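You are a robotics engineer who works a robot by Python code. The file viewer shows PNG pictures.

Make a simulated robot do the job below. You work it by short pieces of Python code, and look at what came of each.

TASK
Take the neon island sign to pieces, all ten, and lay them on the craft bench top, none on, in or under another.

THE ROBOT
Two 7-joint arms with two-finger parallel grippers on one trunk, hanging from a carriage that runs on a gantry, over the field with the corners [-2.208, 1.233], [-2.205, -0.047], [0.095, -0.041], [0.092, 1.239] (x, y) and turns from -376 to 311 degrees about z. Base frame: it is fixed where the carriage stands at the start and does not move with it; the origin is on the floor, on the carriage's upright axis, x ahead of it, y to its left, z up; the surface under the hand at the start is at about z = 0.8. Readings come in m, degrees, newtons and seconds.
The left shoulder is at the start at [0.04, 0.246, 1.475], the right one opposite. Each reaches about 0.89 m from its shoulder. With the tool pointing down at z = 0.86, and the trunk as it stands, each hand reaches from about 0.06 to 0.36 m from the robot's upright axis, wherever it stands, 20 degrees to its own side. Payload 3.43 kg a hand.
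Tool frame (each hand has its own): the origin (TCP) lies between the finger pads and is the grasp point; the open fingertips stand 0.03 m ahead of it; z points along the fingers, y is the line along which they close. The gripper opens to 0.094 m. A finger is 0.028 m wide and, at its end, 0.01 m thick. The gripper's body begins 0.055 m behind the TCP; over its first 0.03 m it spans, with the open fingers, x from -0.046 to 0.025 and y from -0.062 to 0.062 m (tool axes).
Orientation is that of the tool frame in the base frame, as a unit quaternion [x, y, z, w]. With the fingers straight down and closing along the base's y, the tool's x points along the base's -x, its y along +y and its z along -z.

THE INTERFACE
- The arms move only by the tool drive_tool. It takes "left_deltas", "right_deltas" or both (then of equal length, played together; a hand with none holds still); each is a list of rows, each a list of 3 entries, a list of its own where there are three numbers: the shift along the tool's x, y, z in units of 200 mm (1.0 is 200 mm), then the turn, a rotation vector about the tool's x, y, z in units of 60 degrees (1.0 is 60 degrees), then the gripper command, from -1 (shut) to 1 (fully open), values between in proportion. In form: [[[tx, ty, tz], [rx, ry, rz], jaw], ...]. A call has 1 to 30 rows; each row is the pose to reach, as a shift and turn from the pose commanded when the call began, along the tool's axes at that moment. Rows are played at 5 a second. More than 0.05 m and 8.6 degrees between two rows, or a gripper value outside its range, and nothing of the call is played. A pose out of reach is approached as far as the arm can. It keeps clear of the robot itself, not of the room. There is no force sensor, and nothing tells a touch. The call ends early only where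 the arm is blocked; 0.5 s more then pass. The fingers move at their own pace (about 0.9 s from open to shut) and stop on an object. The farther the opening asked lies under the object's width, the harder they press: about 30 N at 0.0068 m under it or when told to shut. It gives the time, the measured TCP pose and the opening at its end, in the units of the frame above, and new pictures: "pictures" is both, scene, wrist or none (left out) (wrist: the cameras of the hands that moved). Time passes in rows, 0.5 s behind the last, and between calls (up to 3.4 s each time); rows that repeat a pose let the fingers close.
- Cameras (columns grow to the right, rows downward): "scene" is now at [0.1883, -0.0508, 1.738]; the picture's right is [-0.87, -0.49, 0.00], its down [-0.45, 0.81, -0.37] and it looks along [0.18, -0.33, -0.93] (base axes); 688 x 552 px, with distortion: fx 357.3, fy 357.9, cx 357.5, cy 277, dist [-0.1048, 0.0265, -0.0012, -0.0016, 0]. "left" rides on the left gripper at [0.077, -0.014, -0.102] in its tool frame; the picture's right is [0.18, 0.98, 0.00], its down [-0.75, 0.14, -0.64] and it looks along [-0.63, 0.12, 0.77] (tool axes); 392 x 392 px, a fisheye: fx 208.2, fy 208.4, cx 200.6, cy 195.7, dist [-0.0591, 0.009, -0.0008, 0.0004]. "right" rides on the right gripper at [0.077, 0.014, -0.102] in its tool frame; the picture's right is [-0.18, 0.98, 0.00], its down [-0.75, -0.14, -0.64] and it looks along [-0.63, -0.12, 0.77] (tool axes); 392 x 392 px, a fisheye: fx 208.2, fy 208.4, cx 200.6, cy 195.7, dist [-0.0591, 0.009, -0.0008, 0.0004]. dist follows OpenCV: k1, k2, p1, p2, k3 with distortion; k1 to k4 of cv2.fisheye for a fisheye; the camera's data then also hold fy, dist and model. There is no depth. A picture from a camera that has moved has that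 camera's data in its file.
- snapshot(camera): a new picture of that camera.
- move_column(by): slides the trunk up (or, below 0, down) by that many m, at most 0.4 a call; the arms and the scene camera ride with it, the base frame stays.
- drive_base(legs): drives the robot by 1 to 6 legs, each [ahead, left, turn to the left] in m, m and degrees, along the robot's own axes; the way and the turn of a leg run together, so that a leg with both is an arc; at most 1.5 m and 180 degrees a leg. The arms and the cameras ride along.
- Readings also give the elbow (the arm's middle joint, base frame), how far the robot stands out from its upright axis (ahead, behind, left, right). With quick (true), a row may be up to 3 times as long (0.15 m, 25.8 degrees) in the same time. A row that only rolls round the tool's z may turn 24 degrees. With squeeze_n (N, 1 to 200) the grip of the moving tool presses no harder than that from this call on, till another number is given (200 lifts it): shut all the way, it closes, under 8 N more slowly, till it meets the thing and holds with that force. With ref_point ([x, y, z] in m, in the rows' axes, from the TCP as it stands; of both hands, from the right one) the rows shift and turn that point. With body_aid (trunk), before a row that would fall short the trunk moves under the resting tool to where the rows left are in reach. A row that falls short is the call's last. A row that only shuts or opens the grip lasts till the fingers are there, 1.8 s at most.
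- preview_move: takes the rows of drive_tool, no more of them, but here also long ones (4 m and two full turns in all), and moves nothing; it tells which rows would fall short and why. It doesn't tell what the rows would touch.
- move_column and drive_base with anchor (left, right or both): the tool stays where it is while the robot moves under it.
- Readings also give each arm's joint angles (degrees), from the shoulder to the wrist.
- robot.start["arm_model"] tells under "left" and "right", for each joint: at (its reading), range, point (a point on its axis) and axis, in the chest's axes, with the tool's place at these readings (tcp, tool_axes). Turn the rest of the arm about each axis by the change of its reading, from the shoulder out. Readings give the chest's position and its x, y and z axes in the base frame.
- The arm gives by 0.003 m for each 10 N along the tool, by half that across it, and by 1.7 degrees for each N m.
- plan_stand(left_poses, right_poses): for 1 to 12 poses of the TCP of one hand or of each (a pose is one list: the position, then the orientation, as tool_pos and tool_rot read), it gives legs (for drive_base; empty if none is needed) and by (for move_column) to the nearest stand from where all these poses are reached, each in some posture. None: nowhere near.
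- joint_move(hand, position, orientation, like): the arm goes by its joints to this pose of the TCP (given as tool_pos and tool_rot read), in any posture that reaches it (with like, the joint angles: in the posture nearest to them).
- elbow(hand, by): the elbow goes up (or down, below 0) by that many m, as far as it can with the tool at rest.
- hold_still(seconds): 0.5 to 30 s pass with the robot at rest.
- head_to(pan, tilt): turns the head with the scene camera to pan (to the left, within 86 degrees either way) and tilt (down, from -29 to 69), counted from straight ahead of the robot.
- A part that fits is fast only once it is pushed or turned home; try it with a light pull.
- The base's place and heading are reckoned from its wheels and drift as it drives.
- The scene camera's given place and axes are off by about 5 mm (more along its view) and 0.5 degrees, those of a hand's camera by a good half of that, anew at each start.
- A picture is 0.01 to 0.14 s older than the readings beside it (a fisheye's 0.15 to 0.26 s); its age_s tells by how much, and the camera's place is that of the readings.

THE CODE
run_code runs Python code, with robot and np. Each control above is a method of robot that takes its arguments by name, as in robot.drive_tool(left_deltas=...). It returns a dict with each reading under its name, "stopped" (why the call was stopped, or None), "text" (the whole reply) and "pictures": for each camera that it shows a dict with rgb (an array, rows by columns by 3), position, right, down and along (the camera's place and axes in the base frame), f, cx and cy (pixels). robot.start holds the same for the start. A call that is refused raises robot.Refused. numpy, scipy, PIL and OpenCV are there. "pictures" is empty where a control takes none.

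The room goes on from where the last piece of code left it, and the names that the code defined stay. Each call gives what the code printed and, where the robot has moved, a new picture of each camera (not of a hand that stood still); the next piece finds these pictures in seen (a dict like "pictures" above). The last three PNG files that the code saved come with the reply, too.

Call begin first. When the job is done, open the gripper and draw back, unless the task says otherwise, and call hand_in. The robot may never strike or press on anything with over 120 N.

Request:
begin()

```text
The code runs in /workdir/runs/start0.
clock: 0.0
left_tool_pos: [0.3897, -0.0407, 1.0806]
left_tool_rot: [0.0, 1.0, -0.001, 0.0]
left_finger_gap: 0.0942
left_joint angles: [11.4, -7.6, -40.4, 100.3, 4.1, -113.9, 37.2]
left_elbow: [0.1293, 0.1834, 1.1549]
right_tool_pos: [0.2911, -0.3595, 1.0425]
right_tool_rot: [0.0, 1.0, -0.001, 0.0]
right_finger_gap: 0.094
right_joint angles: [9.1, 68.9, -31.4, 122.8, -83.6, -29.2, 128.7]
right_elbow: [0.0901, -0.5567, 1.3431]
trunk travel left (down, up): [-0.628, 0.153]
robot x, y, heading: [0.0043, -0.0012, -0.1]
stands out: [0.444, 0.094, 0.311, 0.638]
chest position: [0.0005, 0.0008, 1.4755]
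chest axes: [[1.0, 0.0, 0.0], [0.0, 1.0, 0.0], [0.0, 0.0, 1.0]]
head pan, tilt: [-60.8, 68.0]
at 0 s; pictures: scene, right, left
```

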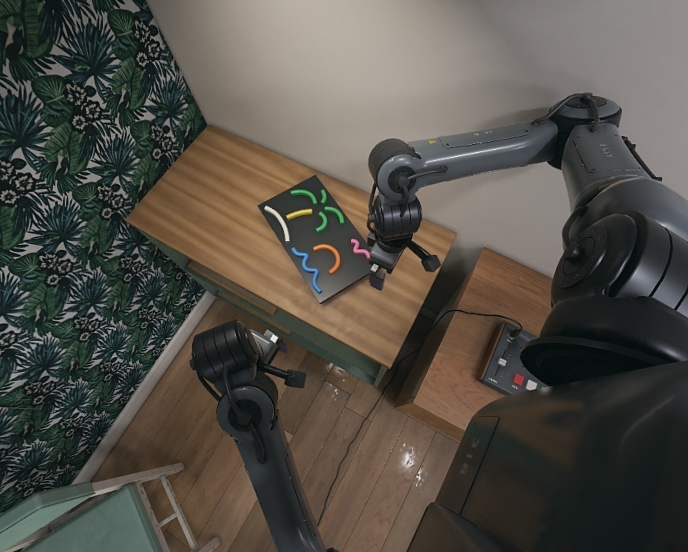

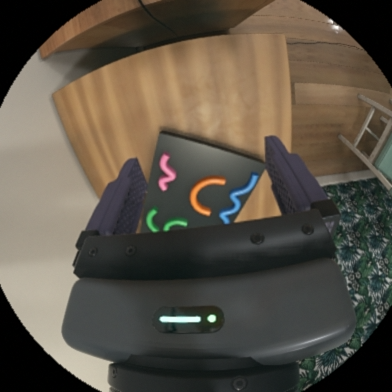

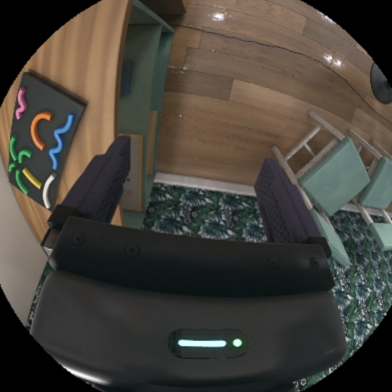

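```python
from PIL import Image
import cv2
print(robot.start.keys())
for k,v in robot.start['pictures'].items():
    print(k,{a:b for a,b in v.items() if a!='rgb'})
print(robot.start['arm_model'])
im=robot.start['pictures']['scene']['rgb']
Image.fromarray(im[150:330,230:410]).resize((1080,1080),Image.LANCZOS).save('a.png')
im=robot.start['pictures']['right']['rgb']
Image.fromarray(im).resize((1176,1176),Image.LANCZOS).save('b.png')
```

```text
dict_keys(['stopped', 'text', 'clock', 'left_tool_pos', 'left_tool_rot', 'left_finger_gap', 'left_joint angles', 'left_elbow', 'right_tool_pos', 'right_tool_rot', 'right_finger_gap', 'right_joint angles', 'right_elbow', 'trunk travel left (down, up)', 'robot x, y, heading', 'stands out', 'chest position', 'chest axes', 'head pan, tilt', 'pictures', 'arm_model'])
scene {'position': array([ 0.1883, -0.0508,  1.738 ]), 'right': array([-0.8732, -0.4873,  0.    ]), 'down': array([-0.4519,  0.8097, -0.3743]), 'along': array([ 0.1824, -0.3269, -0.9273]), 'f': 357.3, 'cx': 357.5, 'cy': 277.0, 'fy': 357.9, 'dist': array([-0.1048,  0.0265, -0.0012, -0.0016,  0.    ]), 'model': 'radial', 'age_s': 0.021}
right {'position': array([ 0.2142, -0.3456,  1.1423]), 'right': array([ 0.1844,  0.9828, -0.002 ]), 'down': array([ 0.7532, -0.14  ,  0.6427]), 'along': array([ 0.6314, -0.12  , -0.7661]), 'f': 208.2, 'cx': 200.6, 'cy': 195.7, 'fy': 208.4, 'dist': array([-0.0591,  0.009 , -0.0008,  0.0004]), 'model': 'fisheye', 'age_s': 0.164}
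left {'position': array([ 0.3115, -0.056 ,  1.1832]), 'right': array([-1.844e-01,  9.828e-01, -3.000e-04]), 'down': array([0.7537, 0.1416, 0.6418]), 'along': array([ 0.6308,  0.1182, -0.7669]), 'f': 208.2, 'cx': 200.6, 'cy': 195.7, 'fy': 208.4, 'dist': array([-0.0591,  0.009 , -0.0008,  0.0004]), 'model': 'fisheye', 'age_s': 0.249}
{'left': {'at': [11.43, -7.64, -40.36, 100.25, 4.11, -113.92, 37.16], 'range': [[-66.0, 170.0], [-23.0, 147.0], [-147.0, 147.0], [2.0, 144.0], [-84.0, 84.0], [-115.0, 115.0], [-172.0, 172.0]], 'point': [[0.04, 0.1732, 0.0], [0.04, 0.2462, 0.0], [0.06, 0.2327, -0.0987], [0.1294, 0.1811, -0.3218], [0.3329, 0.0014, -0.2358], [0.3898, -0.0418, -0.2042], [0.3898, -0.0418, -0.2592]], 'axis': [[0.0, -1.0, 0.0], [0.9802, 0.0, 0.1981], [-0.1964, 0.1329, 0.9715], [-0.6548, -0.7553, -0.029], [-0.3232, 0.245, 0.9141], [-0.6042, -0.7968, 0.0], [-0.0001, 0.0, 1.0]], 'slides': [False, False, False, False, False, False, False], 'tcp': [0.3898, -0.0418, -0.3942], 'tool_axes': [[-1.0, 0.0001, -0.0001], [0.0001, 1.0, 0.0], [0.0001, 0.0, -1.0]]}, 'right': {'at': [9.07, 68.87, -31.4, 122.83, -83.65, -29.16, 128.7], 'range': [[-66.0, 170.0], [-23.0, 147.0], [-147.0, 147.0], [2.0, 144.0], [-84.0, 84.0], [-115.0, 115.0], [-172.0, 172.0]], 'point': [[0.04, -0.1732, 0.0], [0.04, -0.2462, 0.0], [0.0458, -0.341, -0.0362], [0.088, -0.5563, -0.1314], [0.3151, -0.3899, -0.1741], [0.2913, -0.3603, -0.2424], [0.2913, -0.3603, -0.2974]], 'axis': [[0.0, -1.0, 0.0], [-0.9875, 0.0, -0.1576], [0.0568, -0.9328, -0.3559], [0.389, -0.3076, 0.8684], [0.5462, -0.6821, -0.4863], [0.7804, 0.6253, -0.0006], [0.0002, -0.0012, -1.0]], 'slides': [False, False, False, False, False, False, False], 'tcp': [0.2913, -0.3605, -0.4324], 'tool_axes': [[-1.0, -0.0001, -0.0002], [-0.0001, 1.0, -0.0012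], [0.0002, -0.0012, -1.0]]}}
at 0 s; pictures: a.png, b.png
```

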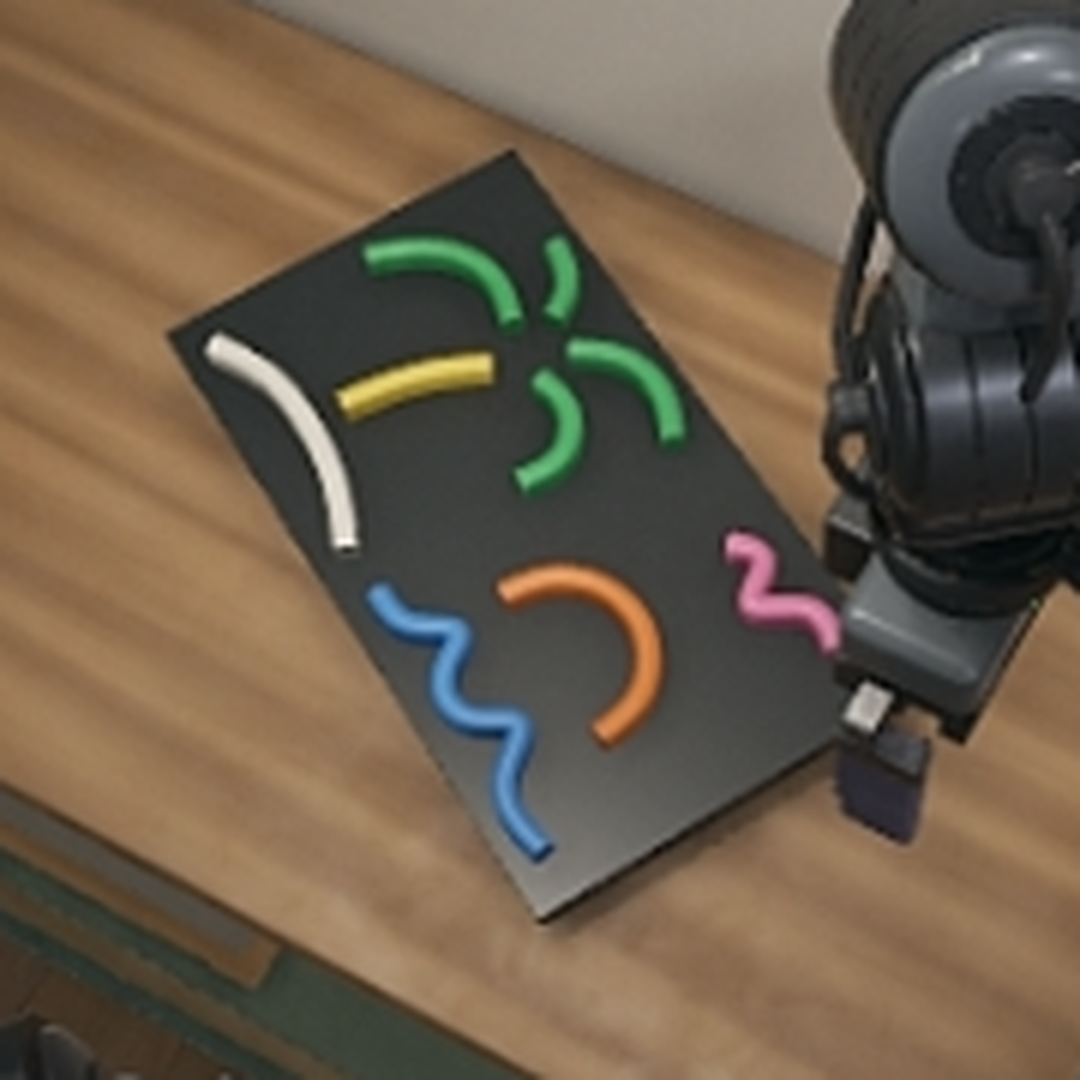

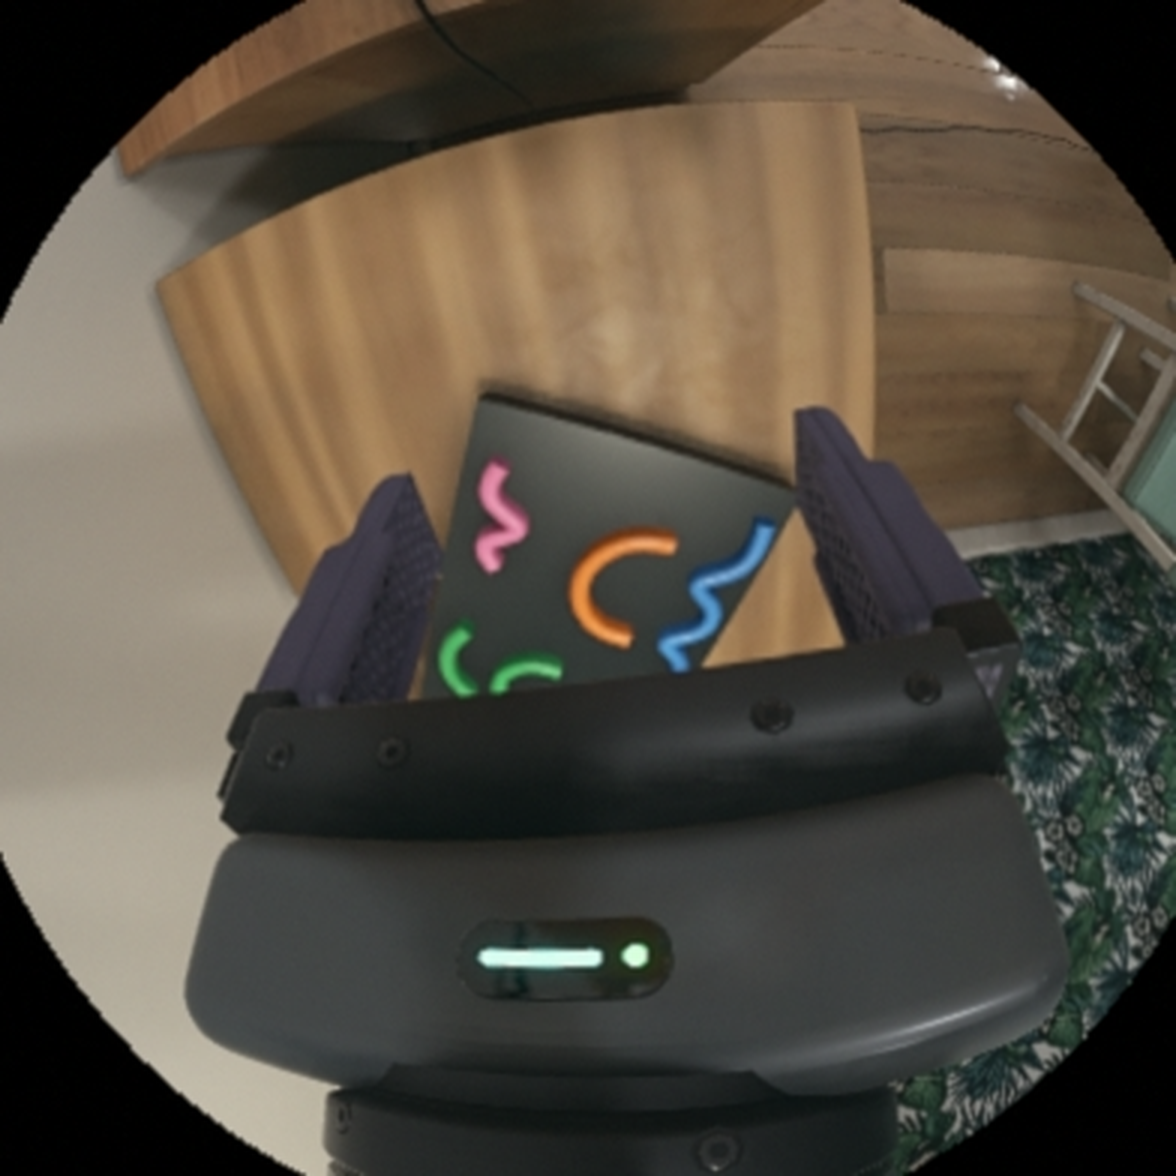

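```python
from scipy.spatial.transform import Rotation as Rot
np.set_printoptions(precision=4,suppress=True)
def K(c): return np.array([[c['f'],0,c['cx']],[0,c.get('fy',c['f']),c['cy']],[0,0,1.]])
def Rc(c): return np.array([c['right'],c['down'],c['along']]).T
def ray(c,uv):
    uv=np.array(uv,float).reshape(-1,1,2)
    if c['model']=='fisheye':
        p=(uv[:,0]-[c['cx'],c['cy']])/[c['f'],c['fy']]
        rd=np.linalg.norm(p,axis=1); th=rd.copy(); k=c['dist']
        for _ in range(20):
            th=rd/(1+k[0]*th**2+k[1]*th**4+k[2]*th**6+k[3]*th**8)
        d=np.c_[p/np.maximum(rd,1e-9)[:,None]*np.sin(th)[:,None],np.cos(th)]
    else:
        p=cv2.undistortPointsIter(uv,K(c),np.array(c['dist']),None,None,(3,50,1e-9))[:,0]
        d=np.c_[p,np.ones(len(p))]; d/=np.linalg.norm(d,axis=1)[:,None]
    return d@Rc(c).T
def onz(c,uv,z):
    d=ray(c,uv); t=(z-c['position'][2])/d[:,2]
    return c['position']+d*t[:,None]
def proj(c,P):
    P=np.array(P,float).reshape(-1,3); q=(P-c['position'])@Rc(c)
    if c['model']=='fisheye':
        r=np.linalg.norm(q[:,:2],axis=1); th=np.arctan2(r,q[:,2]); k=c['dist']
        td=th*(1+k[0]*th**2+k[1]*th**4+k[2]*th**6+k[3]*th**8)
        p=q[:,:2]/np.maximum(r,1e-9)[:,None]*td[:,None]
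    else:
        x=q[:,0]/q[:,2];y=q[:,1]/q[:,2];r2=x*x+y*y;k1,k2,p1,p2,k3=c['dist']
        f=1+k1*r2+k2*r2**2+k3*r2**3
        p=np.c_[x*f+2*p1*x*y+p2*(r2+2*x*x),y*f+p1*(r2+2*y*y)+2*p2*x*y]
    return p*[c['f'],c['fy']]+[c['cx'],c['cy']]
def tri(obs):
    A=np.zeros((3,3));b=np.zeros(3)
    for c,uv in obs:
        d=ray(c,uv)[0];M=np.eye(3)-np.outer(d,d);A+=M;b+=M@c['position']
    P=np.linalg.solve(A,b)
    return P,[np.round(proj(c,P)[0]-uv,1) for c,uv in obs]
def ortho(c,z,x0,x1,y0,y1,res=0.001,grid=0.05):
    # picture: right = -x?? keep simple: columns = +x, rows = -y (view from above)
    xs=np.arange(x0,x1,res);ys=np.arange(y1,y0,-res)
    X,Y=np.meshgrid(xs,ys);P=np.c_[X.ravel(),Y.ravel(),np.full(X.size,z)]
    uv=proj(c,P).astype(np.float32).reshape(X.shape+(2,))
    o=cv2.remap(np.ascontiguousarray(c['rgb']),uv[...,0],uv[...,1],cv2.INTER_CUBIC)
    if grid:
        o2=o.copy()
        for x in np.arange(np.ceil(x0/grid)*grid,x1,grid):
            u=int(round((x-x0)/res));cv2.line(o2,(u,0),(u,o.shape[0]),(255,255,255),1)
        for y in np.arange(np.ceil(y0/grid)*grid,y1,grid):
            v=int(round((y1-y)/res));cv2.line(o2,(0,v),(o.shape[1],v),(255,255,255),1)
        o=cv2.addWeighted(o,0.75,o2,0.25,0)
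        for x in np.arange(np.ceil(x0/grid)*grid,x1,grid):
            u=int(round((x-x0)/res));cv2.putText(o,'%.2f'%x,(u+2,12),0,0.4,(255,255,0),1)
        for y in np.arange(np.ceil(y0/grid)*grid,y1,grid):
            v=int(round((y1-y)/res));cv2.putText(o,'%.2f'%y,(2,v-2),0,0.4,(255,255,0),1)
    return o
def save(a,n,s=1):
    i=Image.fromarray(np.ascontiguousarray(a))
    if s!=1:i=i.resize((int(i.width*s),int(i.height*s)),Image.LANCZOS)
    i.save(n)
P0=robot.start['pictures'];S0=P0['scene'];R0=P0['right'];L0=P0['left']
sc=lambda u,v:(230+(u+.5)/6-.5,150+(v+.5)/6-.5)
rc=lambda u,v:((u+.5)/3-.5,(v+.5)/3-.5)
print('board corner',tri([(S0,sc(541,918)),(R0,rc(797,490)),(L0,(87,104))]))
print('orange end',tri([(S0,sc(602,738)),(R0,rc(675,544))]))
print('orange end',tri([(S0,sc(503,595)),(R0,rc(630,640))]))
print('bench corner',tri([(S0,(456,233)),(R0,rc(158,287))]))
print('bench corner',tri([(S0,(390,367)),(R0,rc(856,102))]))
save(ortho(S0,0.8,-0.2,1.1,-0.9,0.1),'a.png')
```

```text
board corner (array([ 0.4228, -0.2616,  0.819 ]), [array([-0. , -0.6]), array([ 0.5, -0.8]), array([0. , 0.2])])
orange end (array([ 0.4379, -0.3433,  0.8383]), [array([-0. , -0.3]), array([ 0.3, -0.4])])
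orange end (array([ 0.5162, -0.3835,  0.8356]), [array([ 0. , -0.1]), array([ 0.1, -0.1])])
bench corner (array([ 0.1839, -0.6871,  0.7434]), [array([-0.3, -0.3]), array([ 0. , -0.5])])
bench corner (array([ 0.181 , -0.2027,  0.801 ]), [array([-1.5, -0.6]), array([-0.6, -2.2])])
at 0 s; pictures: a.png
```

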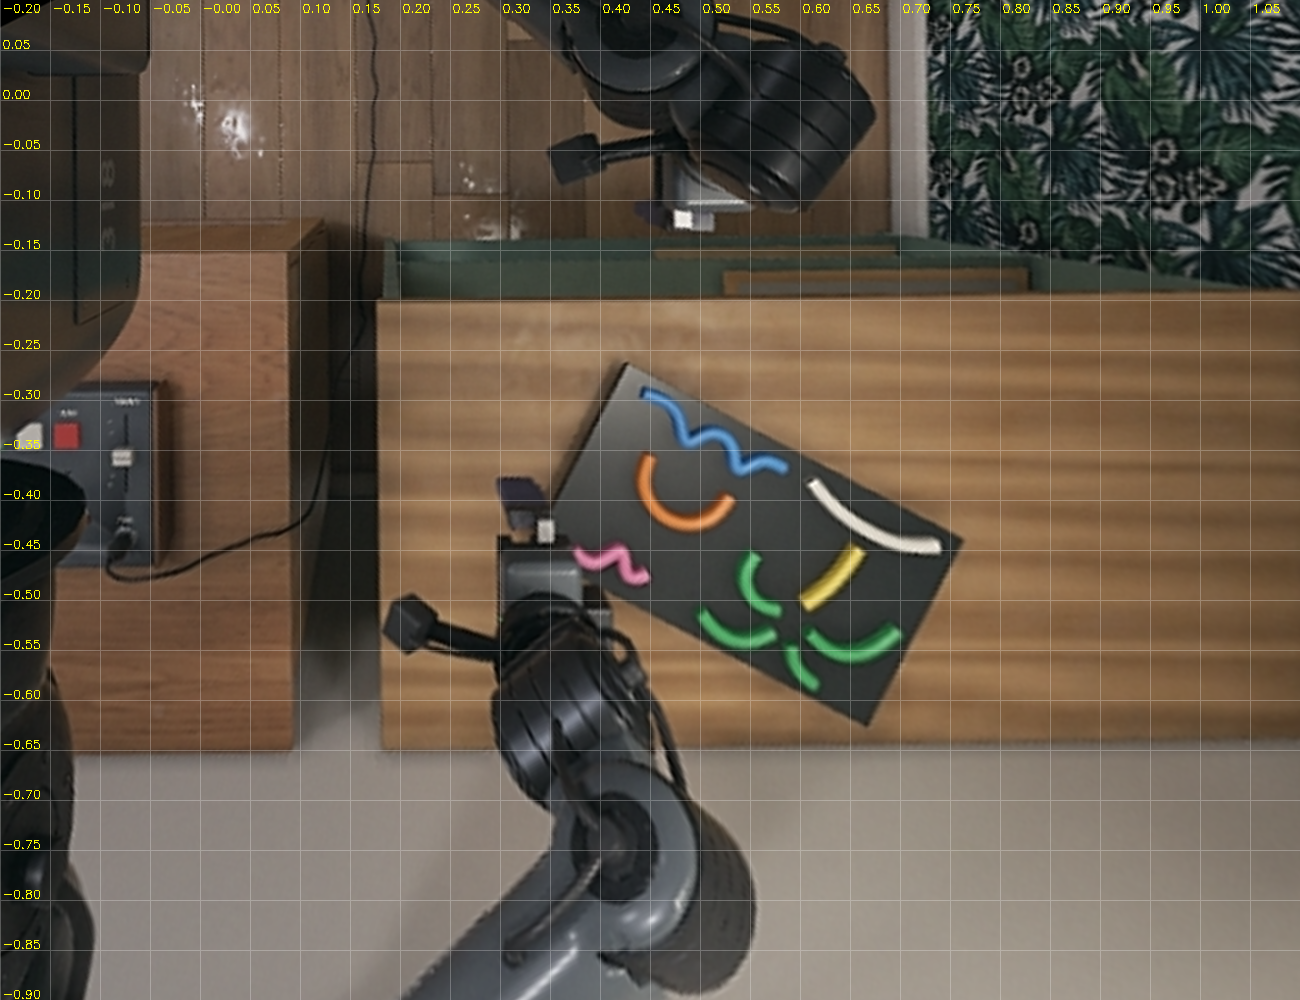

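```python
r=robot.head_to(pan=-35,tilt=55);S1=r['pictures']['scene'];save(S1['rgb'],'a.png',1.5)
r=robot.head_to(pan=30,tilt=45);S2=r['pictures']['scene'];save(S2['rgb'],'b.png',1.5)
r=robot.head_to(pan=-80,tilt=50);S3=r['pictures']['scene'];save(S3['rgb'],'c.png',1.5)
print(r['text'])
```

```text
clock: 5.3
left_tool_pos: [0.3897, -0.0407, 1.0806]
left_tool_rot: [0.0, 1.0, -0.001, 0.0]
left_finger_gap: 0.0942
left_joint angles: [11.4, -7.6, -40.4, 100.3, 4.1, -113.9, 37.2]
left_elbow: [0.1293, 0.1834, 1.1549]
right_tool_pos: [0.2911, -0.3595, 1.0425]
right_tool_rot: [0.0, 1.0, -0.001, 0.0]
right_finger_gap: 0.094
right_joint angles: [9.1, 68.9, -31.4, 122.8, -83.6, -29.2, 128.7]
right_elbow: [0.0901, -0.5567, 1.3431]
trunk travel left (down, up): [-0.628, 0.153]
robot x, y, heading: [0.0043, -0.0012, -0.1]
stands out: [0.444, 0.094, 0.311, 0.638]
chest position: [0.0005, 0.0008, 1.4755]
chest axes: [[1.0, 0.0, 0.0], [0.0, 1.0, 0.0], [0.0, 0.0, 1.0]]
head pan, tilt: [-79.9, 50.0]
at 5 s; pictures: scene, a.png, b.png, c.png
```

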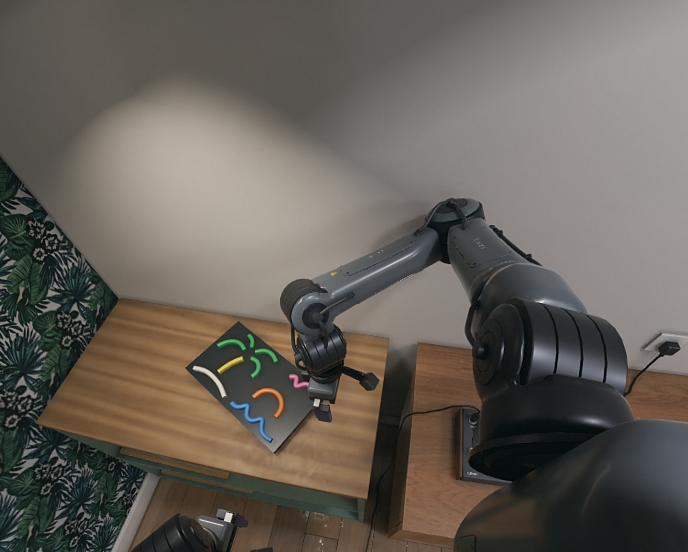

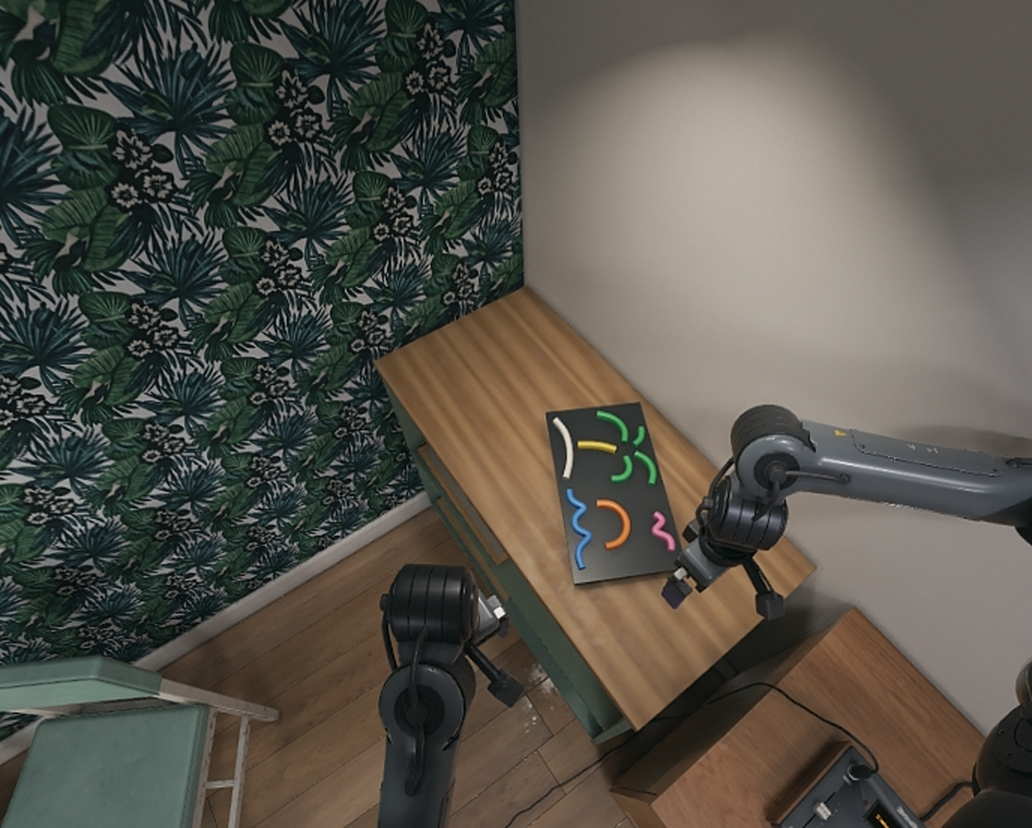

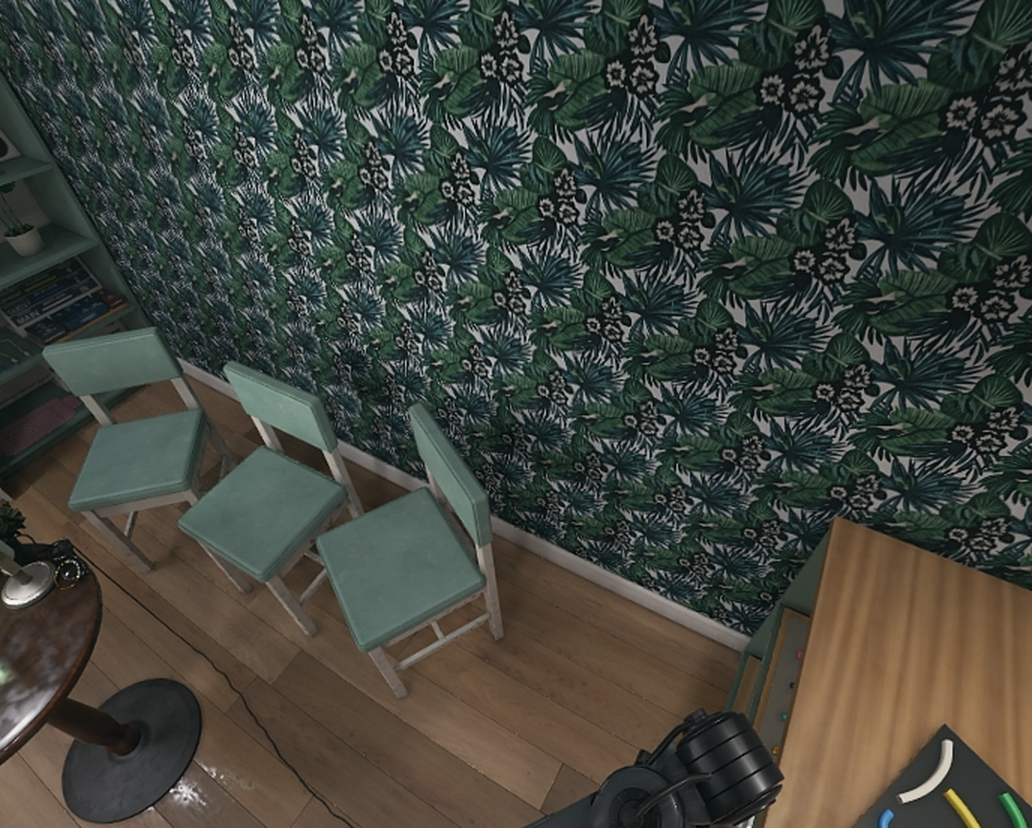

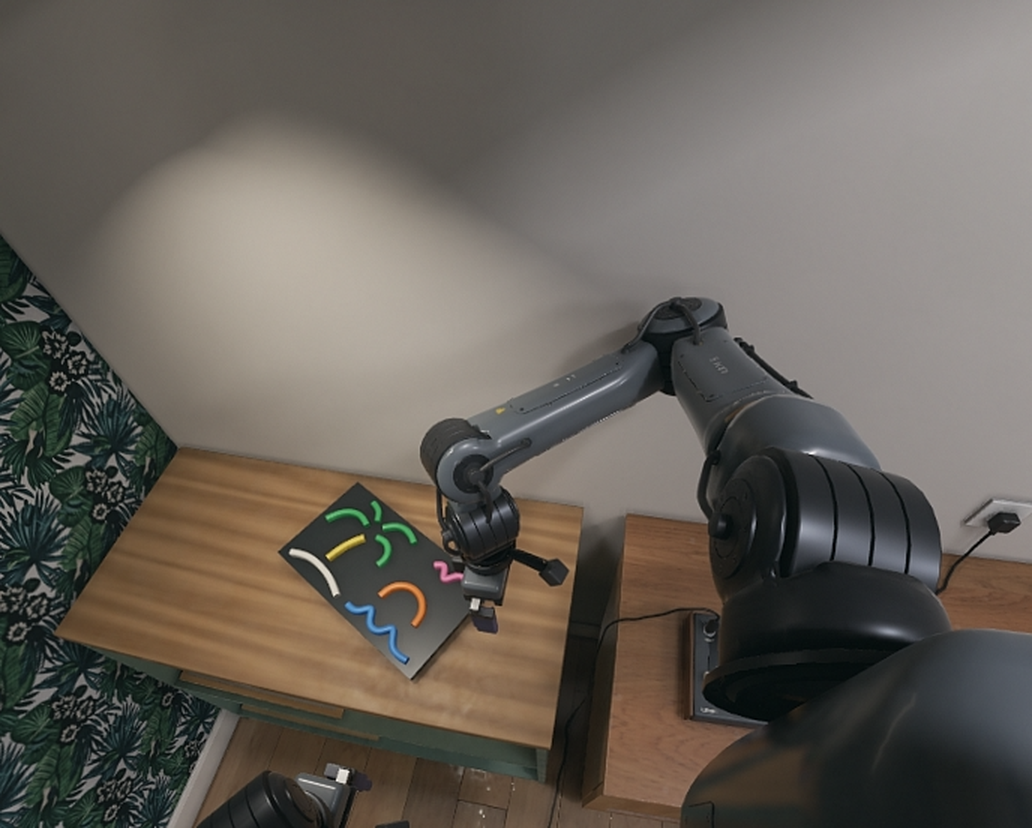

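```python
AM=robot.start['arm_model']
ST={'r':r}
def upd(r):
    ST['r']=r
    if r.get('stopped'): print('STOPPED:',r['stopped'])
    return r
def pose(h):
    r=ST['r'];return np.array(r[h+'_tool_pos']),Rot.from_quat(r[h+'_tool_rot'])
def fk(h,q):
    m=AM[h];R=np.eye(3);t=np.zeros(3);pts=[]
    for i in range(7):
        p=np.array(m['point'][i]);a=np.array(m['axis'][i]);a=a/np.linalg.norm(a)
        pts.append(R@p+t)
        Ri=Rot.from_rotvec(a*np.radians(q[i]-m['at'][i])).as_matrix()
        t=R@(p-Ri@p)+t;R=R@Ri
    return R@np.array(m['tcp'])+t,R@np.array(m['tool_axes']).T,np.array(pts)
def chest():
    r=ST['r'];return np.array(r['chest position']),np.array(r['chest axes']).T
def Rdown(yaw,tilt=0,tdir=0):
    # yaw 0: start orientation (camera toward -x). tilt: fingers lean to point toward azimuth tdir
    R=Rot.from_euler('z',yaw,degrees=True)*Rot.from_quat([0,1,0,0])
    ax=np.array([np.sin(np.radians(tdir)),-np.cos(np.radians(tdir)),0])
    return Rot.from_rotvec(ax*np.radians(tilt))*R
def rows_for(p0,R0,wps,jaw0,step=0.03,astep=7):
    rows=[];pp,Rp,jp=p0,R0,jaw0
    for w in wps:
        p,R,j=w[:3];p=np.array(p,float);st=w[3] if len(w)>3 else step
        rv=(Rp.inv()*R).as_rotvec()
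        n=max(1,int(np.ceil(max(np.linalg.norm(p-pp)/st,np.degrees(np.linalg.norm(rv))/astep)-1e-9)))
        for k in range(1,n+1):
            pk=pp+(p-pp)*k/n;Rk=Rp*Rot.from_rotvec(rv*k/n)
            rows.append([list(map(float,R0.inv().apply(pk-p0)/0.2)),list(map(float,np.degrees((R0.inv()*Rk).as_rotvec())/60)),float(j)])
        pp,Rp,jp=p,R,j
    return rows
CMD={h:pose(h) for h in('left','right')};JAW={'left':1.,'right':1.}
def sync(h=None):
    for k in ([h] if h else ['left','right']): CMD[k]=pose(k)
def jw(gap): return float(np.clip(gap/0.094*2-1,-1,1))
def brief(h):
    r=ST['r'];p,R=pose(h)
    print(h,'pos',p,'err',p-CMD[h][0],'rot err %.1f'%np.degrees((CMD[h][1].inv()*R).magnitude()),'gap',r[h+'_finger_gap'],'q',r[h+'_joint angles'],'elbow',r[h+'_elbow'],'chest z',r['chest position'][2])
def go(h,wps,step=0.03,astep=7,pictures=None,quiet=False,**kw):
    p0,R0=CMD[h];rows=rows_for(p0,R0,wps,JAW[h],step,astep)
    assert len(rows)<=30,len(rows)
    a={h+'_deltas':rows};a.update(kw)
    if pictures:a['pictures']=pictures
    r=upd(robot.drive_tool(**a))
    CMD[h]=(np.array(wps[-1][0],float),wps[-1][1]);JAW[h]=wps[-1][2]
    if not quiet or r.get('stopped'):brief(h)
    if r.get('stopped'):
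        print(r['text'][:600]);sync(h)
    return r
def prev(h,wps,step=0.03):
    p0,R0=CMD[h];rows=rows_for(p0,R0,wps,JAW[h],step)
    return robot.preview_move(**{h+'_deltas':rows})
for h in('left','right'):
    p,R,pts=fk(h,r[h+'_joint angles']);print(p,pts[3],pts[5])
x=prev('right',[((0.36,-0.30,1.1),Rdown(0),1)]);print(x)
print('side table corner',tri([(S0,(484,247)),(S1,(853/1.5,608/1.5)),(S3,(627/1.5,514/1.5)),(R0,rc(127,178))]))
print('bench back corner',tri([(S0,(456,233)),(S1,(817/1.5,567/1.5)),(S3,(583/1.5,508/1.5)),(R0,rc(158,287))]))
print(onz(S1,[(525/1.5,286/1.5),(374/1.5,363/1.5),(817/1.5,567/1.5),(638/1.5,730/1.5)],0.8))
```

```text
[ 0.3896 -0.0418 -0.3943] [ 0.1292  0.1813 -0.3219] [ 0.3895 -0.0418 -0.2043]
[ 0.2918 -0.3609 -0.4323] [ 0.088  -0.5564 -0.1312] [ 0.2915 -0.3605 -0.2423]
{'stopped': None, 'text': 'every row is in reach', 'every row is in reach': '', 'pictures': {}}
side table corner (array([ 0.0844, -0.6749,  0.7571]), [array([0.4, 0.5]), array([-1. ,  0.3]), array([-0.4, -1.2]), array([-0.1, -0.4])])
bench back corner (array([ 0.1812, -0.6775,  0.7565]), [array([0.4, 0.4]), array([-2.3,  0.9]), array([-1. , -2.2]), array([-0.9, -1.6])])
[[ 1.1221 -0.6386  0.8   ]
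 [ 1.108  -0.1989  0.8   ]
 [ 0.1806 -0.6572  0.8   ]
 [ 0.1757 -0.2086  0.8   ]]
at 5 s; pictures: scene
```

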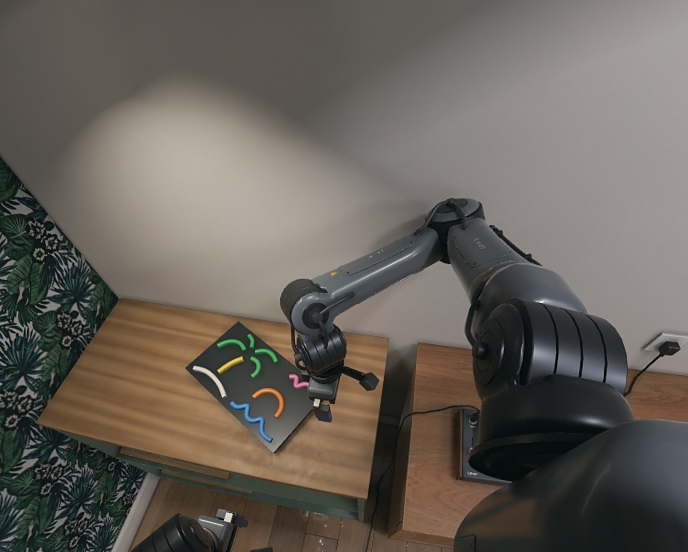

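```python
r=go('right',[((0.36,-0.28,1.06),Rdown(0),1)],step=0.02,pictures='wrist');R1=r['pictures']['right']
print(r['stands out'])
r=upd(robot.elbow(hand='right',by=-0.12));brief('right');print(r['stands out'])
```

```text
right pos [ 0.3608 -0.28    1.0586] err [ 0.0008  0.     -0.0014] rot err 0.1 gap 0.094 q [54.0, 58.2, -74.5, 116.7, -84.0, -23.3, 144.7] elbow [0.2102, -0.5192, 1.3628] chest z 1.4752
[0.452, 0.094, 0.311, 0.593]
right pos [ 0.3608 -0.28    1.0587] err [ 0.0008  0.     -0.0013] rot err 0.1 gap 0.094 q [54.0, 58.3, -74.4, 116.7, -83.9, -23.3, 144.6] elbow [0.2087, -0.5188, 1.3606] chest z 1.4752
[0.451, 0.094, 0.311, 0.594]
at 7 s; pictures: scene, right
```

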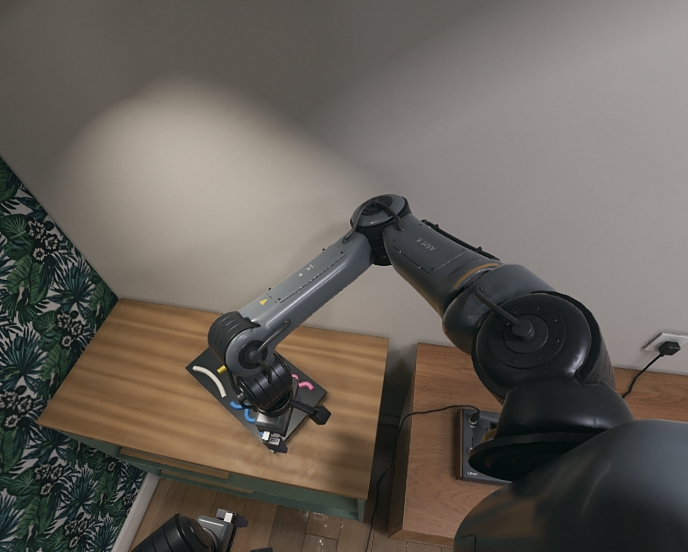

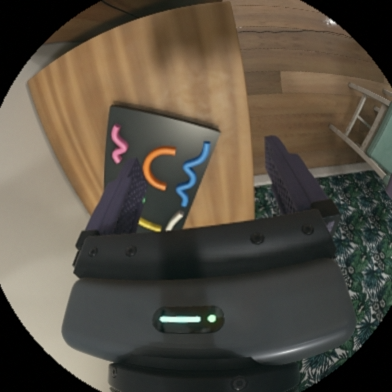

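```python
from scipy.optimize import least_squares
def fkf(h,q):
    m=AMn[h];R=np.eye(3);t=np.zeros(3);pts=[]
    for i in range(7):
        p=m['point'][i];Kx=m['K'][i];th=np.radians(q[i]-m['at'][i])
        pts.append(R@p+t)
        Ri=np.eye(3)+np.sin(th)*Kx+(1-np.cos(th))*m['K2'][i]
        t=R@(p-Ri@p)+t;R=R@Ri
    return R@m['tcp']+t,R@m['T'],np.array(pts)
AMn={}
for h in('left','right'):
    m=AM[h];A=np.array(m['axis']);A/=np.linalg.norm(A,axis=1)[:,None]
    Ks=[np.array([[0,-a[2],a[1]],[a[2],0,-a[0]],[-a[1],a[0],0]]) for a in A]
    AMn[h]=dict(point=np.array(m['point']),K=Ks,K2=[k@k for k in Ks],at=np.array(m['at']),tcp=np.array(m['tcp']),T=np.array(m['tool_axes']).T,rng=np.array(m['range']))
def ik(h,p,R,stand,q0=None,w=0.002):
    x,y,hd,z=stand;Rb=Rot.from_euler('z',hd,degrees=True).as_matrix();c=np.array([x,y,z])
    pl=Rb.T@(np.array(p)-c);Rl=Rb.T@R.as_matrix();rng=AMn[h]['rng'];mid=rng.mean(1);half=(rng[:,1]-rng[:,0])/2
    if q0 is None:q0=[45,15,0,60,0,-90,0]
    def f(q):
        a,B,_=fkf(h,q);return np.r_[a-pl,0.1*(B-Rl).ravel(),w*((q-mid)/half)**3]
    s=least_squares(f,np.clip(q0,rng[:,0]+.1,rng[:,1]-.1),bounds=(rng[:,0],rng[:,1]),x_scale=50)
    a,B,pts=fkf(h,s.x)
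    return s.x,np.linalg.norm(a-pl)+0.1*np.linalg.norm(B-Rl),pts@Rb.T+c
tg={'pink':(0.40,-0.45),'orange':(0.46,-0.39),'blue':(0.49,-0.32),'white':(0.66,-0.41),'g1':(0.52,-0.52),'g2':(0.585,-0.55),'g3':(0.635,-0.535),'pl1':(0.85,-0.3),'pl2':(0.8,-0.48),'pl3':(0.6,-0.25)}
np.set_printoptions(linewidth=160)
for z in(1.15,1.25):
  for hd in(-70,):
    print('stand',hd,z)
    for n,t in tg.items():
      for zz in (0.85,0.95):
        q,e,pts=ik('left',(*t,zz),Rdown(-60),(0.085,-0.03,hd,z));print(' L',n,zz,np.round(q),'%.4f'%e,pts[3])
    for t,ti in(((0.53,-0.41),45),((0.45,-0.42),35),((0.38,-0.39),20),((0.25,-0.39),0)):
        q,e,pts=ik('right',(*t,0.85),Rdown(-20,ti,-20),(0.085,-0.03,hd,z));print(' R',t,np.round(q),'%.4f'%e,pts[3])
```

```text
stand -70 1.15
 L pink 0.85 [  17.   -3.  -11.  109.    0. -115.   21.] 0.0405 [ 0.3494 -0.1117  0.8354]
 L pink 0.95 [  20.   -4.  -11.  120.    0. -115.   21.] 0.0863 [ 0.3519 -0.128   0.8428]
 L orange 0.85 [   9.   -0.   -2.  120.    0. -115.   12.] 0.0474 [ 0.3557 -0.0632  0.8202]
 L orange 0.95 [  12.   -0.   -2.  130.    0. -115.   12.] 0.0939 [ 0.3614 -0.081   0.8255]
 L blue 0.85 [  -1.   -0.    5.  131.    0. -115.    5.] 0.0516 [ 0.3423 -0.0085  0.8109]
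 L blue 0.95 [   3.    0.    5.  141.    0. -115.    5.] 0.0998 [ 0.3507 -0.026   0.813 ]
 L white 0.85 [  29.    9.   15.   91.    0. -115.   -8.] 0.0226 [ 0.4514 -0.1403  0.8736]
 L white 0.95 [  32.    9.   15.  102.    0. -115.   -8.] 0.0694 [ 0.4584 -0.1493  0.8821]
 L g1 0.85 [  37.   -0.   -0.   80.    0. -115.   10.] 0.0100 [ 0.4065 -0.1991  0.8982]
 L g1 0.95 [  39.   -0.   -0.   92.    0. -115.   10.] 0.0589 [ 0.4094 -0.2075  0.9066]
 L g2 0.85 [  48.    4.   -2.   62.   13. -110.   -4.] 0.0000 [ 0.4459 -0.2303  0.9465]
 L g2 0.95 [  52.    3.    3.   69.   -0. -115.    6.] 0.0307 [ 0.448  -0.2456  0.968 ]
 L g3 0.85 [  49.    8.    2.   59.   12. -109.   -8.] 0.0000 [ 0.4673 -0.2264  0.9554]
 L g3 0.95 [  55.    7.    5.   65.   -0. -115.    1.] 0.0234 [ 0.4732 -0.2423  0.9819]
 L pl1 0.85 [  38.   26.   29.   67.    1. -112.  -29.] 0.0000 [ 0.5543 -0.1194  0.9333]
 L pl1 0.95 [  42.   28.   28.   76.   -0. -115.  -29.] 0.0394 [ 0.5653 -0.1267  0.9502]
 L pl2 0.85 [ 64.  23.  12.  28. -14. -94.  -1.] 0.0000 [ 0.5581 -0.2126  1.044 ]
 L pl2 0.95 [  75.   25.   15.   25.  -36. -103.   18.] 0.0000 [ 0.573  -0.2161  1.0991]
 L pl3 0.85 [   1.    0.   25.  129.    0. -115.  -15.] 0.0513 [ 0.355  -0.0078  0.8115]
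 L pl3 0.95 [   4.    2.   25.  140.    0. -115.  -15.] 0.0993 [ 0.3688 -0.0215  0.8141]
 R (0.53, -0.41) [ 62. -12. -75.  68. -42. -42.  82.] 0.0000 [ 0.0585 -0.3915  1.0026]
 R (0.45, -0.42) [ 75.  -3. -86.  80. -58. -32. 109.] 0.0000 [ 0.0254 -0.4405  1.0639]
 R (0.38, -0.39) [  24.  -16.  -50.   94.   33. -104.  -28.] 0.0001 [ 0.0284 -0.2502  0.8669]
 R (0.25, -0.39) [  11.   -8.  -37.  114.    0. -115.  -12.] 0.0442 [-0.0409 -0.2091  0.8275]
stand -70 1.25
 L pink 0.85 [  18.    2.  -20.   95.   20. -113.   10.] 0.0000 [ 0.3758 -0.1073  0.9364]
 L pink 0.95 [  17.   -3.  -11.  109.    0. -115.   21.] 0.0405 [ 0.3494 -0.1117  0.9354]
 L orange 0.85 [  10.    6.  -10.  105.   18. -115.    3.] 0.0001 [ 0.3874 -0.0578  0.923 ]
 L orange 0.95 [   9.   -0.   -2.  120.    0. -115.   12.] 0.0474 [ 0.3557 -0.0632  0.9202]
 L blue 0.85 [  -0.    0.    5.  116.    1. -115.    4.] 0.0023 [ 0.3455 -0.0109  0.9112]
 L blue 0.95 [  -1.   -0.    5.  131.    0. -115.    5.] 0.0516 [ 0.3423 -0.0085  0.9109]
 L white 0.85 [  26.   10.   12.   79.   12. -107.  -16.] 0.0000 [ 0.4496 -0.126   0.9651]
 L white 0.95 [  29.    9.   15.   91.    0. -115.   -8.] 0.0226 [ 0.4514 -0.1403  0.9736]
 L g1 0.85 [  34.    1.   -7.   70.   22. -104.   -6.] 0.0000 [ 0.4073 -0.1842  0.9864]
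 L g1 0.95 [  37.   -0.   -0.   80.    0. -115.   10.] 0.0100 [ 0.4065 -0.1991  0.9982]
 L g2 0.85 [ 52.   8.   7.  38. -53. -91.  53.] 0.0000 [ 0.4732 -0.233   1.0684]
 L g2 0.95 [  48.    4.   -2.   62.   13. -110.   -4.] 0.0000 [ 0.4459 -0.2303  1.0465]
 L g3 0.85 [ 54.  12.   7.  34. -50. -88.  46.] 0.0000 [ 0.4985 -0.2261  1.0813]
 L g3 0.95 [  49.    8.    2.   59.   12. -109.   -8.] 0.0000 [ 0.4673 -0.2264  1.0554]
 L pl1 0.85 [ 39.  25.  21.  51.  40. -98. -62.] 0.0000 [ 0.5475 -0.1285  1.0322]
 L pl1 0.95 [  38.   26.   29.   67.    1. -112.  -29.] 0.0000 [ 0.5543 -0.1194  1.0333]
 L pl2 0.85 [ 65.  22.  10.  11.   0. -75. -13.] 0.0108 [ 0.5532 -0.2192  1.148 ]
 L pl2 0.95 [ 64.  23.  12.  28. -14. -94.  -1.] 0.0000 [ 0.5581 -0.2126  1.144 ]
 L pl3 0.85 [   1.    1.   25.  114.    1. -115.  -16.] 0.0019 [ 0.3587 -0.0089  0.9119]
 L pl3 0.95 [   1.    0.   25.  129.    0. -115.  -15.] 0.0513 [ 0.355  -0.0078  0.9115]
 R (0.53, -0.41) [ 51. -13. -78.  59. -25. -38.  64.] 0.0000 [ 0.0533 -0.3556  1.0509]
 R (0.45, -0.42) [ 51.  -3. -73.  72. -46. -45.  77.] 0.0000 [ 0.0065 -0.387   1.0475]
 R (0.38, -0.39) [ 14. -16. -39.  88. -12. -89.   3.] 0.0000 [ 0.005  -0.2101  0.9444]
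 R (0.25, -0.39) [  15.   -3.  -46.  100.   21. -114.  -24.] 0.0001 [-0.0557 -0.2382  0.9301]
at 7 s; pictures: none, as the robot has not moved
```

```python
def stand():
    r=ST['r'];c=r['chest position'];A=np.array(r['chest axes']);return (c[0],c[1],np.degrees(np.arctan2(A[0][1],A[0][0])),c[2])
r=go('left',[((0.42,0.20,1.08),Rdown(0),1)])
q,e,pts=ik('right',(0.42,-0.16,1.08),Rdown(0),stand(),q0=[15,0,0,95,0,-110,0]);print(q,e,pts[3])
def jm(h,p,R,like=None):
    kw={} if like is None else {'like':[float(a) for a in like]}
    r=upd(robot.joint_move(hand=h,position=[float(a) for a in p],orientation=[float(a) for a in R.as_quat()],**kw))
    CMD[h]=(np.array(p,float),R);brief(h);return r
r=jm('right',(0.42,-0.16,1.08),Rdown(0),q);print(r['text'])
```

```text
left pos [0.4031 0.0496 1.0798] err [-0.0169 -0.1504 -0.0002] rot err 0.1 gap 0.0942 q [6.6, -2.3, -29.6, 108.4, 3.1, -115.3, 26.8] elbow [0.107, 0.2182, 1.1424] chest z 1.4752
[   2.7021   -0.3778  -12.9517  113.3512    0.5447 -115.       12.4614] 0.0037574962858614638 [ 0.087  -0.2362  1.1383]
right pos [ 0.4199 -0.1601  1.0798] err [-0.0001 -0.0001 -0.0002] rot err 0.3 gap 0.094 q [82.6, 35.2, -104.4, 106.7, -73.7, -10.9, 160.8] elbow [0.3314, -0.4171, 1.4325] chest z 1.477
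clock: 10.3
left_tool_pos: [0.4028, 0.0495, 1.0795]
left_tool_rot: [0.0, 1.0, -0.001, 0.0]
left_finger_gap: 0.0942
left_joint angles: [6.6, -2.2, -29.7, 108.2, 3.1, -115.1, 26.9]
left_elbow: [0.1056, 0.2174, 1.1454]
right_tool_pos: [0.4199, -0.1601, 1.0798]
right_tool_rot: [0.001, 1.0, 0.001, -0.002]
right_finger_gap: 0.094
right_joint angles: [82.6, 35.2, -104.4, 106.7, -73.7, -10.9, 160.8]
right_elbow: [0.3314, -0.4171, 1.4325]
trunk travel left (down, up): [-0.628, 0.153]
robot x, y, heading: [0.0043, -0.0012, -0.1]
stands out: [0.493, 0.094, 0.311, 0.488]
chest position: [-0.0005, 0.0001, 1.477]
chest axes: [[1.0, 0.0, -0.0001], [0.0, 1.0, 0.0], [0.0001, 0.0, 1.0]]
head pan, tilt: [-79.9, 50.0]
at 10 s; pictures: scene, right, left
```

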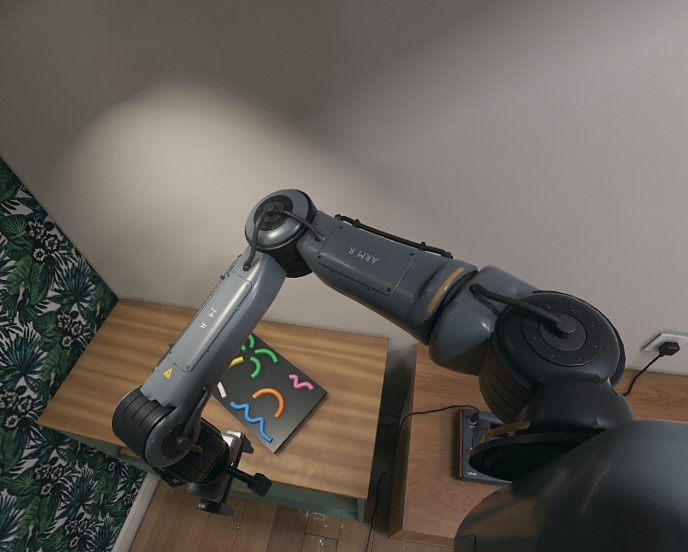

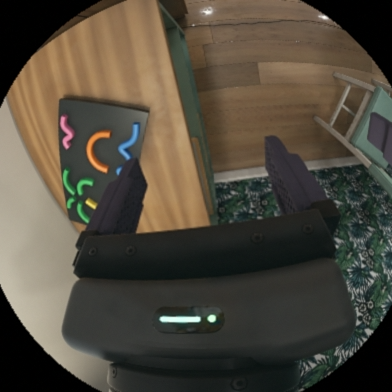

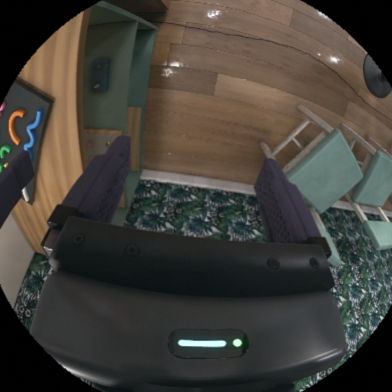

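```python
sync()
def go(h,wps,step=0.03,astep=7,pictures=None,quiet=False,tol=0.012,**kw):
    p0,R0=CMD[h];rows=rows_for(p0,R0,wps,JAW[h],step,astep)
    assert len(rows)<=30,len(rows)
    a={h+'_deltas':rows};a.update(kw)
    if pictures:a['pictures']=pictures
    r=upd(robot.drive_tool(**a))
    CMD[h]=(np.array(wps[-1][0],float),wps[-1][1]);JAW[h]=wps[-1][2]
    if not quiet:brief(h)
    head=r['text'].split('clock')[0].strip()
    if head:print('MSG:',head)
    p,R=pose(h)
    if r.get('stopped') or np.linalg.norm(p-CMD[h][0])>tol or np.degrees((CMD[h][1].inv()*R).magnitude())>4:
        print(r['text']);sync(h);raise RuntimeError('fell short / stopped')
    return r
r=go('left',[((0.50,0.20,1.10),Rdown(0,20,0),1)])
print(r['stands out'])
r=upd(robot.drive_base(legs=[[0,0,-70]]));print(r['text'])
```

```text
left pos [0.498  0.1982 1.0982] err [-0.002  -0.0018 -0.0018] rot err 0.3 gap 0.0942 q [5.3, 2.6, -9.1, 112.0, 1.0, -97.2, 8.6] elbow [0.1032, 0.2565, 1.1434] chest z 1.477
[0.522, 0.094, 0.312, 0.489]
clock: 15.5
left_tool_pos: [0.3517, -0.4055, 1.0977]
left_tool_rot: [0.569, 0.804, -0.099, 0.142]
left_finger_gap: 0.0942
left_joint angles: [5.4, 2.8, -9.3, 112.0, 1.0, -97.2, 8.9]
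left_elbow: [0.2776, -0.0097, 1.1423]
right_tool_pos: [-0.0133, -0.4486, 1.0787]
right_tool_rot: [0.58, 0.815, 0.003, -0.001]
right_finger_gap: 0.094
right_joint angles: [82.5, 35.3, -104.3, 106.8, -73.6, -11.0, 160.7]
right_elbow: [-0.2834, -0.4501, 1.4295]
trunk travel left (down, up): [-0.629, 0.152]
robot x, y, heading: [0.0004, -0.001, -71.2]
stands out: [0.522, 0.094, 0.313, 0.489]
chest position: [-0.0005, 0.0001, 1.477]
chest axes: [[0.3281, -0.9446, 0.0], [0.9446, 0.3281, -0.0001], [0.0001, 0.0, 1.0]]
head pan, tilt: [-79.9, 50.0]
at 15 s; pictures: scene, right, left
```

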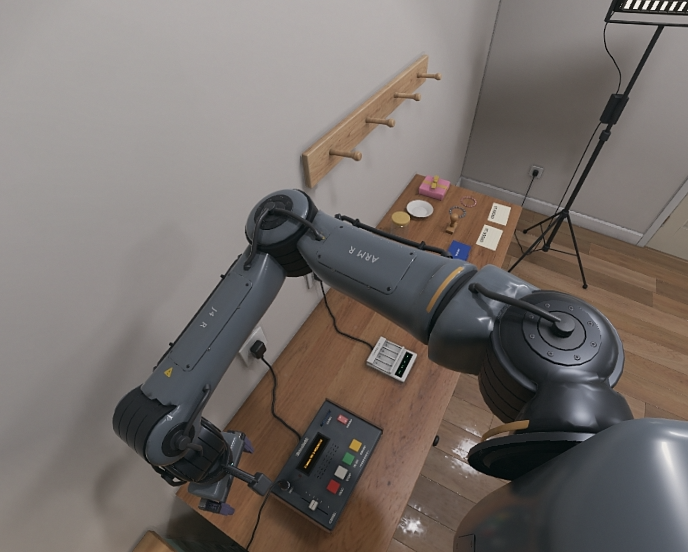

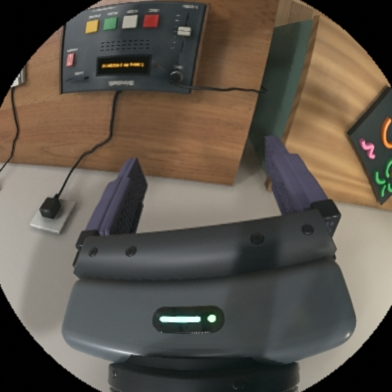

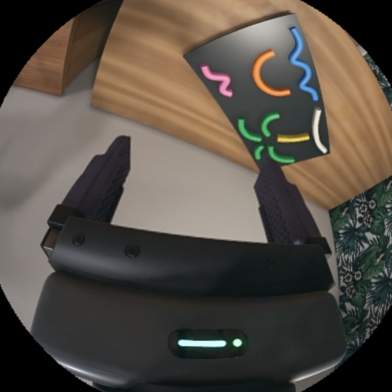

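```python
r=upd(robot.drive_base(legs=[[0.056,0.072,0]]));print(r['text']);sync()
r=go('right',[((0.20,-0.36,1.08),Rdown(-40,10,-20),1)])
r=upd(robot.head_to(pan=25,tilt=62))
```

```text
clock: 16.9
left_tool_pos: [0.437, -0.4348, 1.0972]
left_tool_rot: [0.57, 0.803, -0.101, 0.142]
left_finger_gap: 0.0942
left_joint angles: [5.3, 2.8, -9.2, 112.0, 1.0, -97.2, 8.8]
left_elbow: [0.3638, -0.039, 1.1417]
right_tool_pos: [0.0731, -0.4774, 1.0794]
right_tool_rot: [0.58, 0.814, 0.003, -0.001]
right_finger_gap: 0.094
right_joint angles: [82.5, 35.3, -104.3, 106.8, -73.6, -10.9, 160.7]
right_elbow: [-0.1999, -0.4786, 1.4305]
trunk travel left (down, up): [-0.629, 0.152]
robot x, y, heading: [0.0864, -0.0305, -71.1]
stands out: [0.522, 0.094, 0.313, 0.489]
chest position: [0.0871, -0.03, 1.4769]
chest axes: [[0.326, -0.9454, 0.0001], [0.9454, 0.326, 0.0001], [-0.0001, 0.0, 1.0]]
head pan, tilt: [-79.9, 50.0]
right pos [ 0.2001 -0.3628  1.0801] err [ 0.0001 -0.0028  0.0001] rot err 0.4 gap 0.094 q [79.7, 16.3, -104.5, 112.6, -70.0, -22.9, 152.3] elbow [-0.0884, -0.4788, 1.4094] chest z 1.4764
at 21 s; pictures: scene, right, left
```

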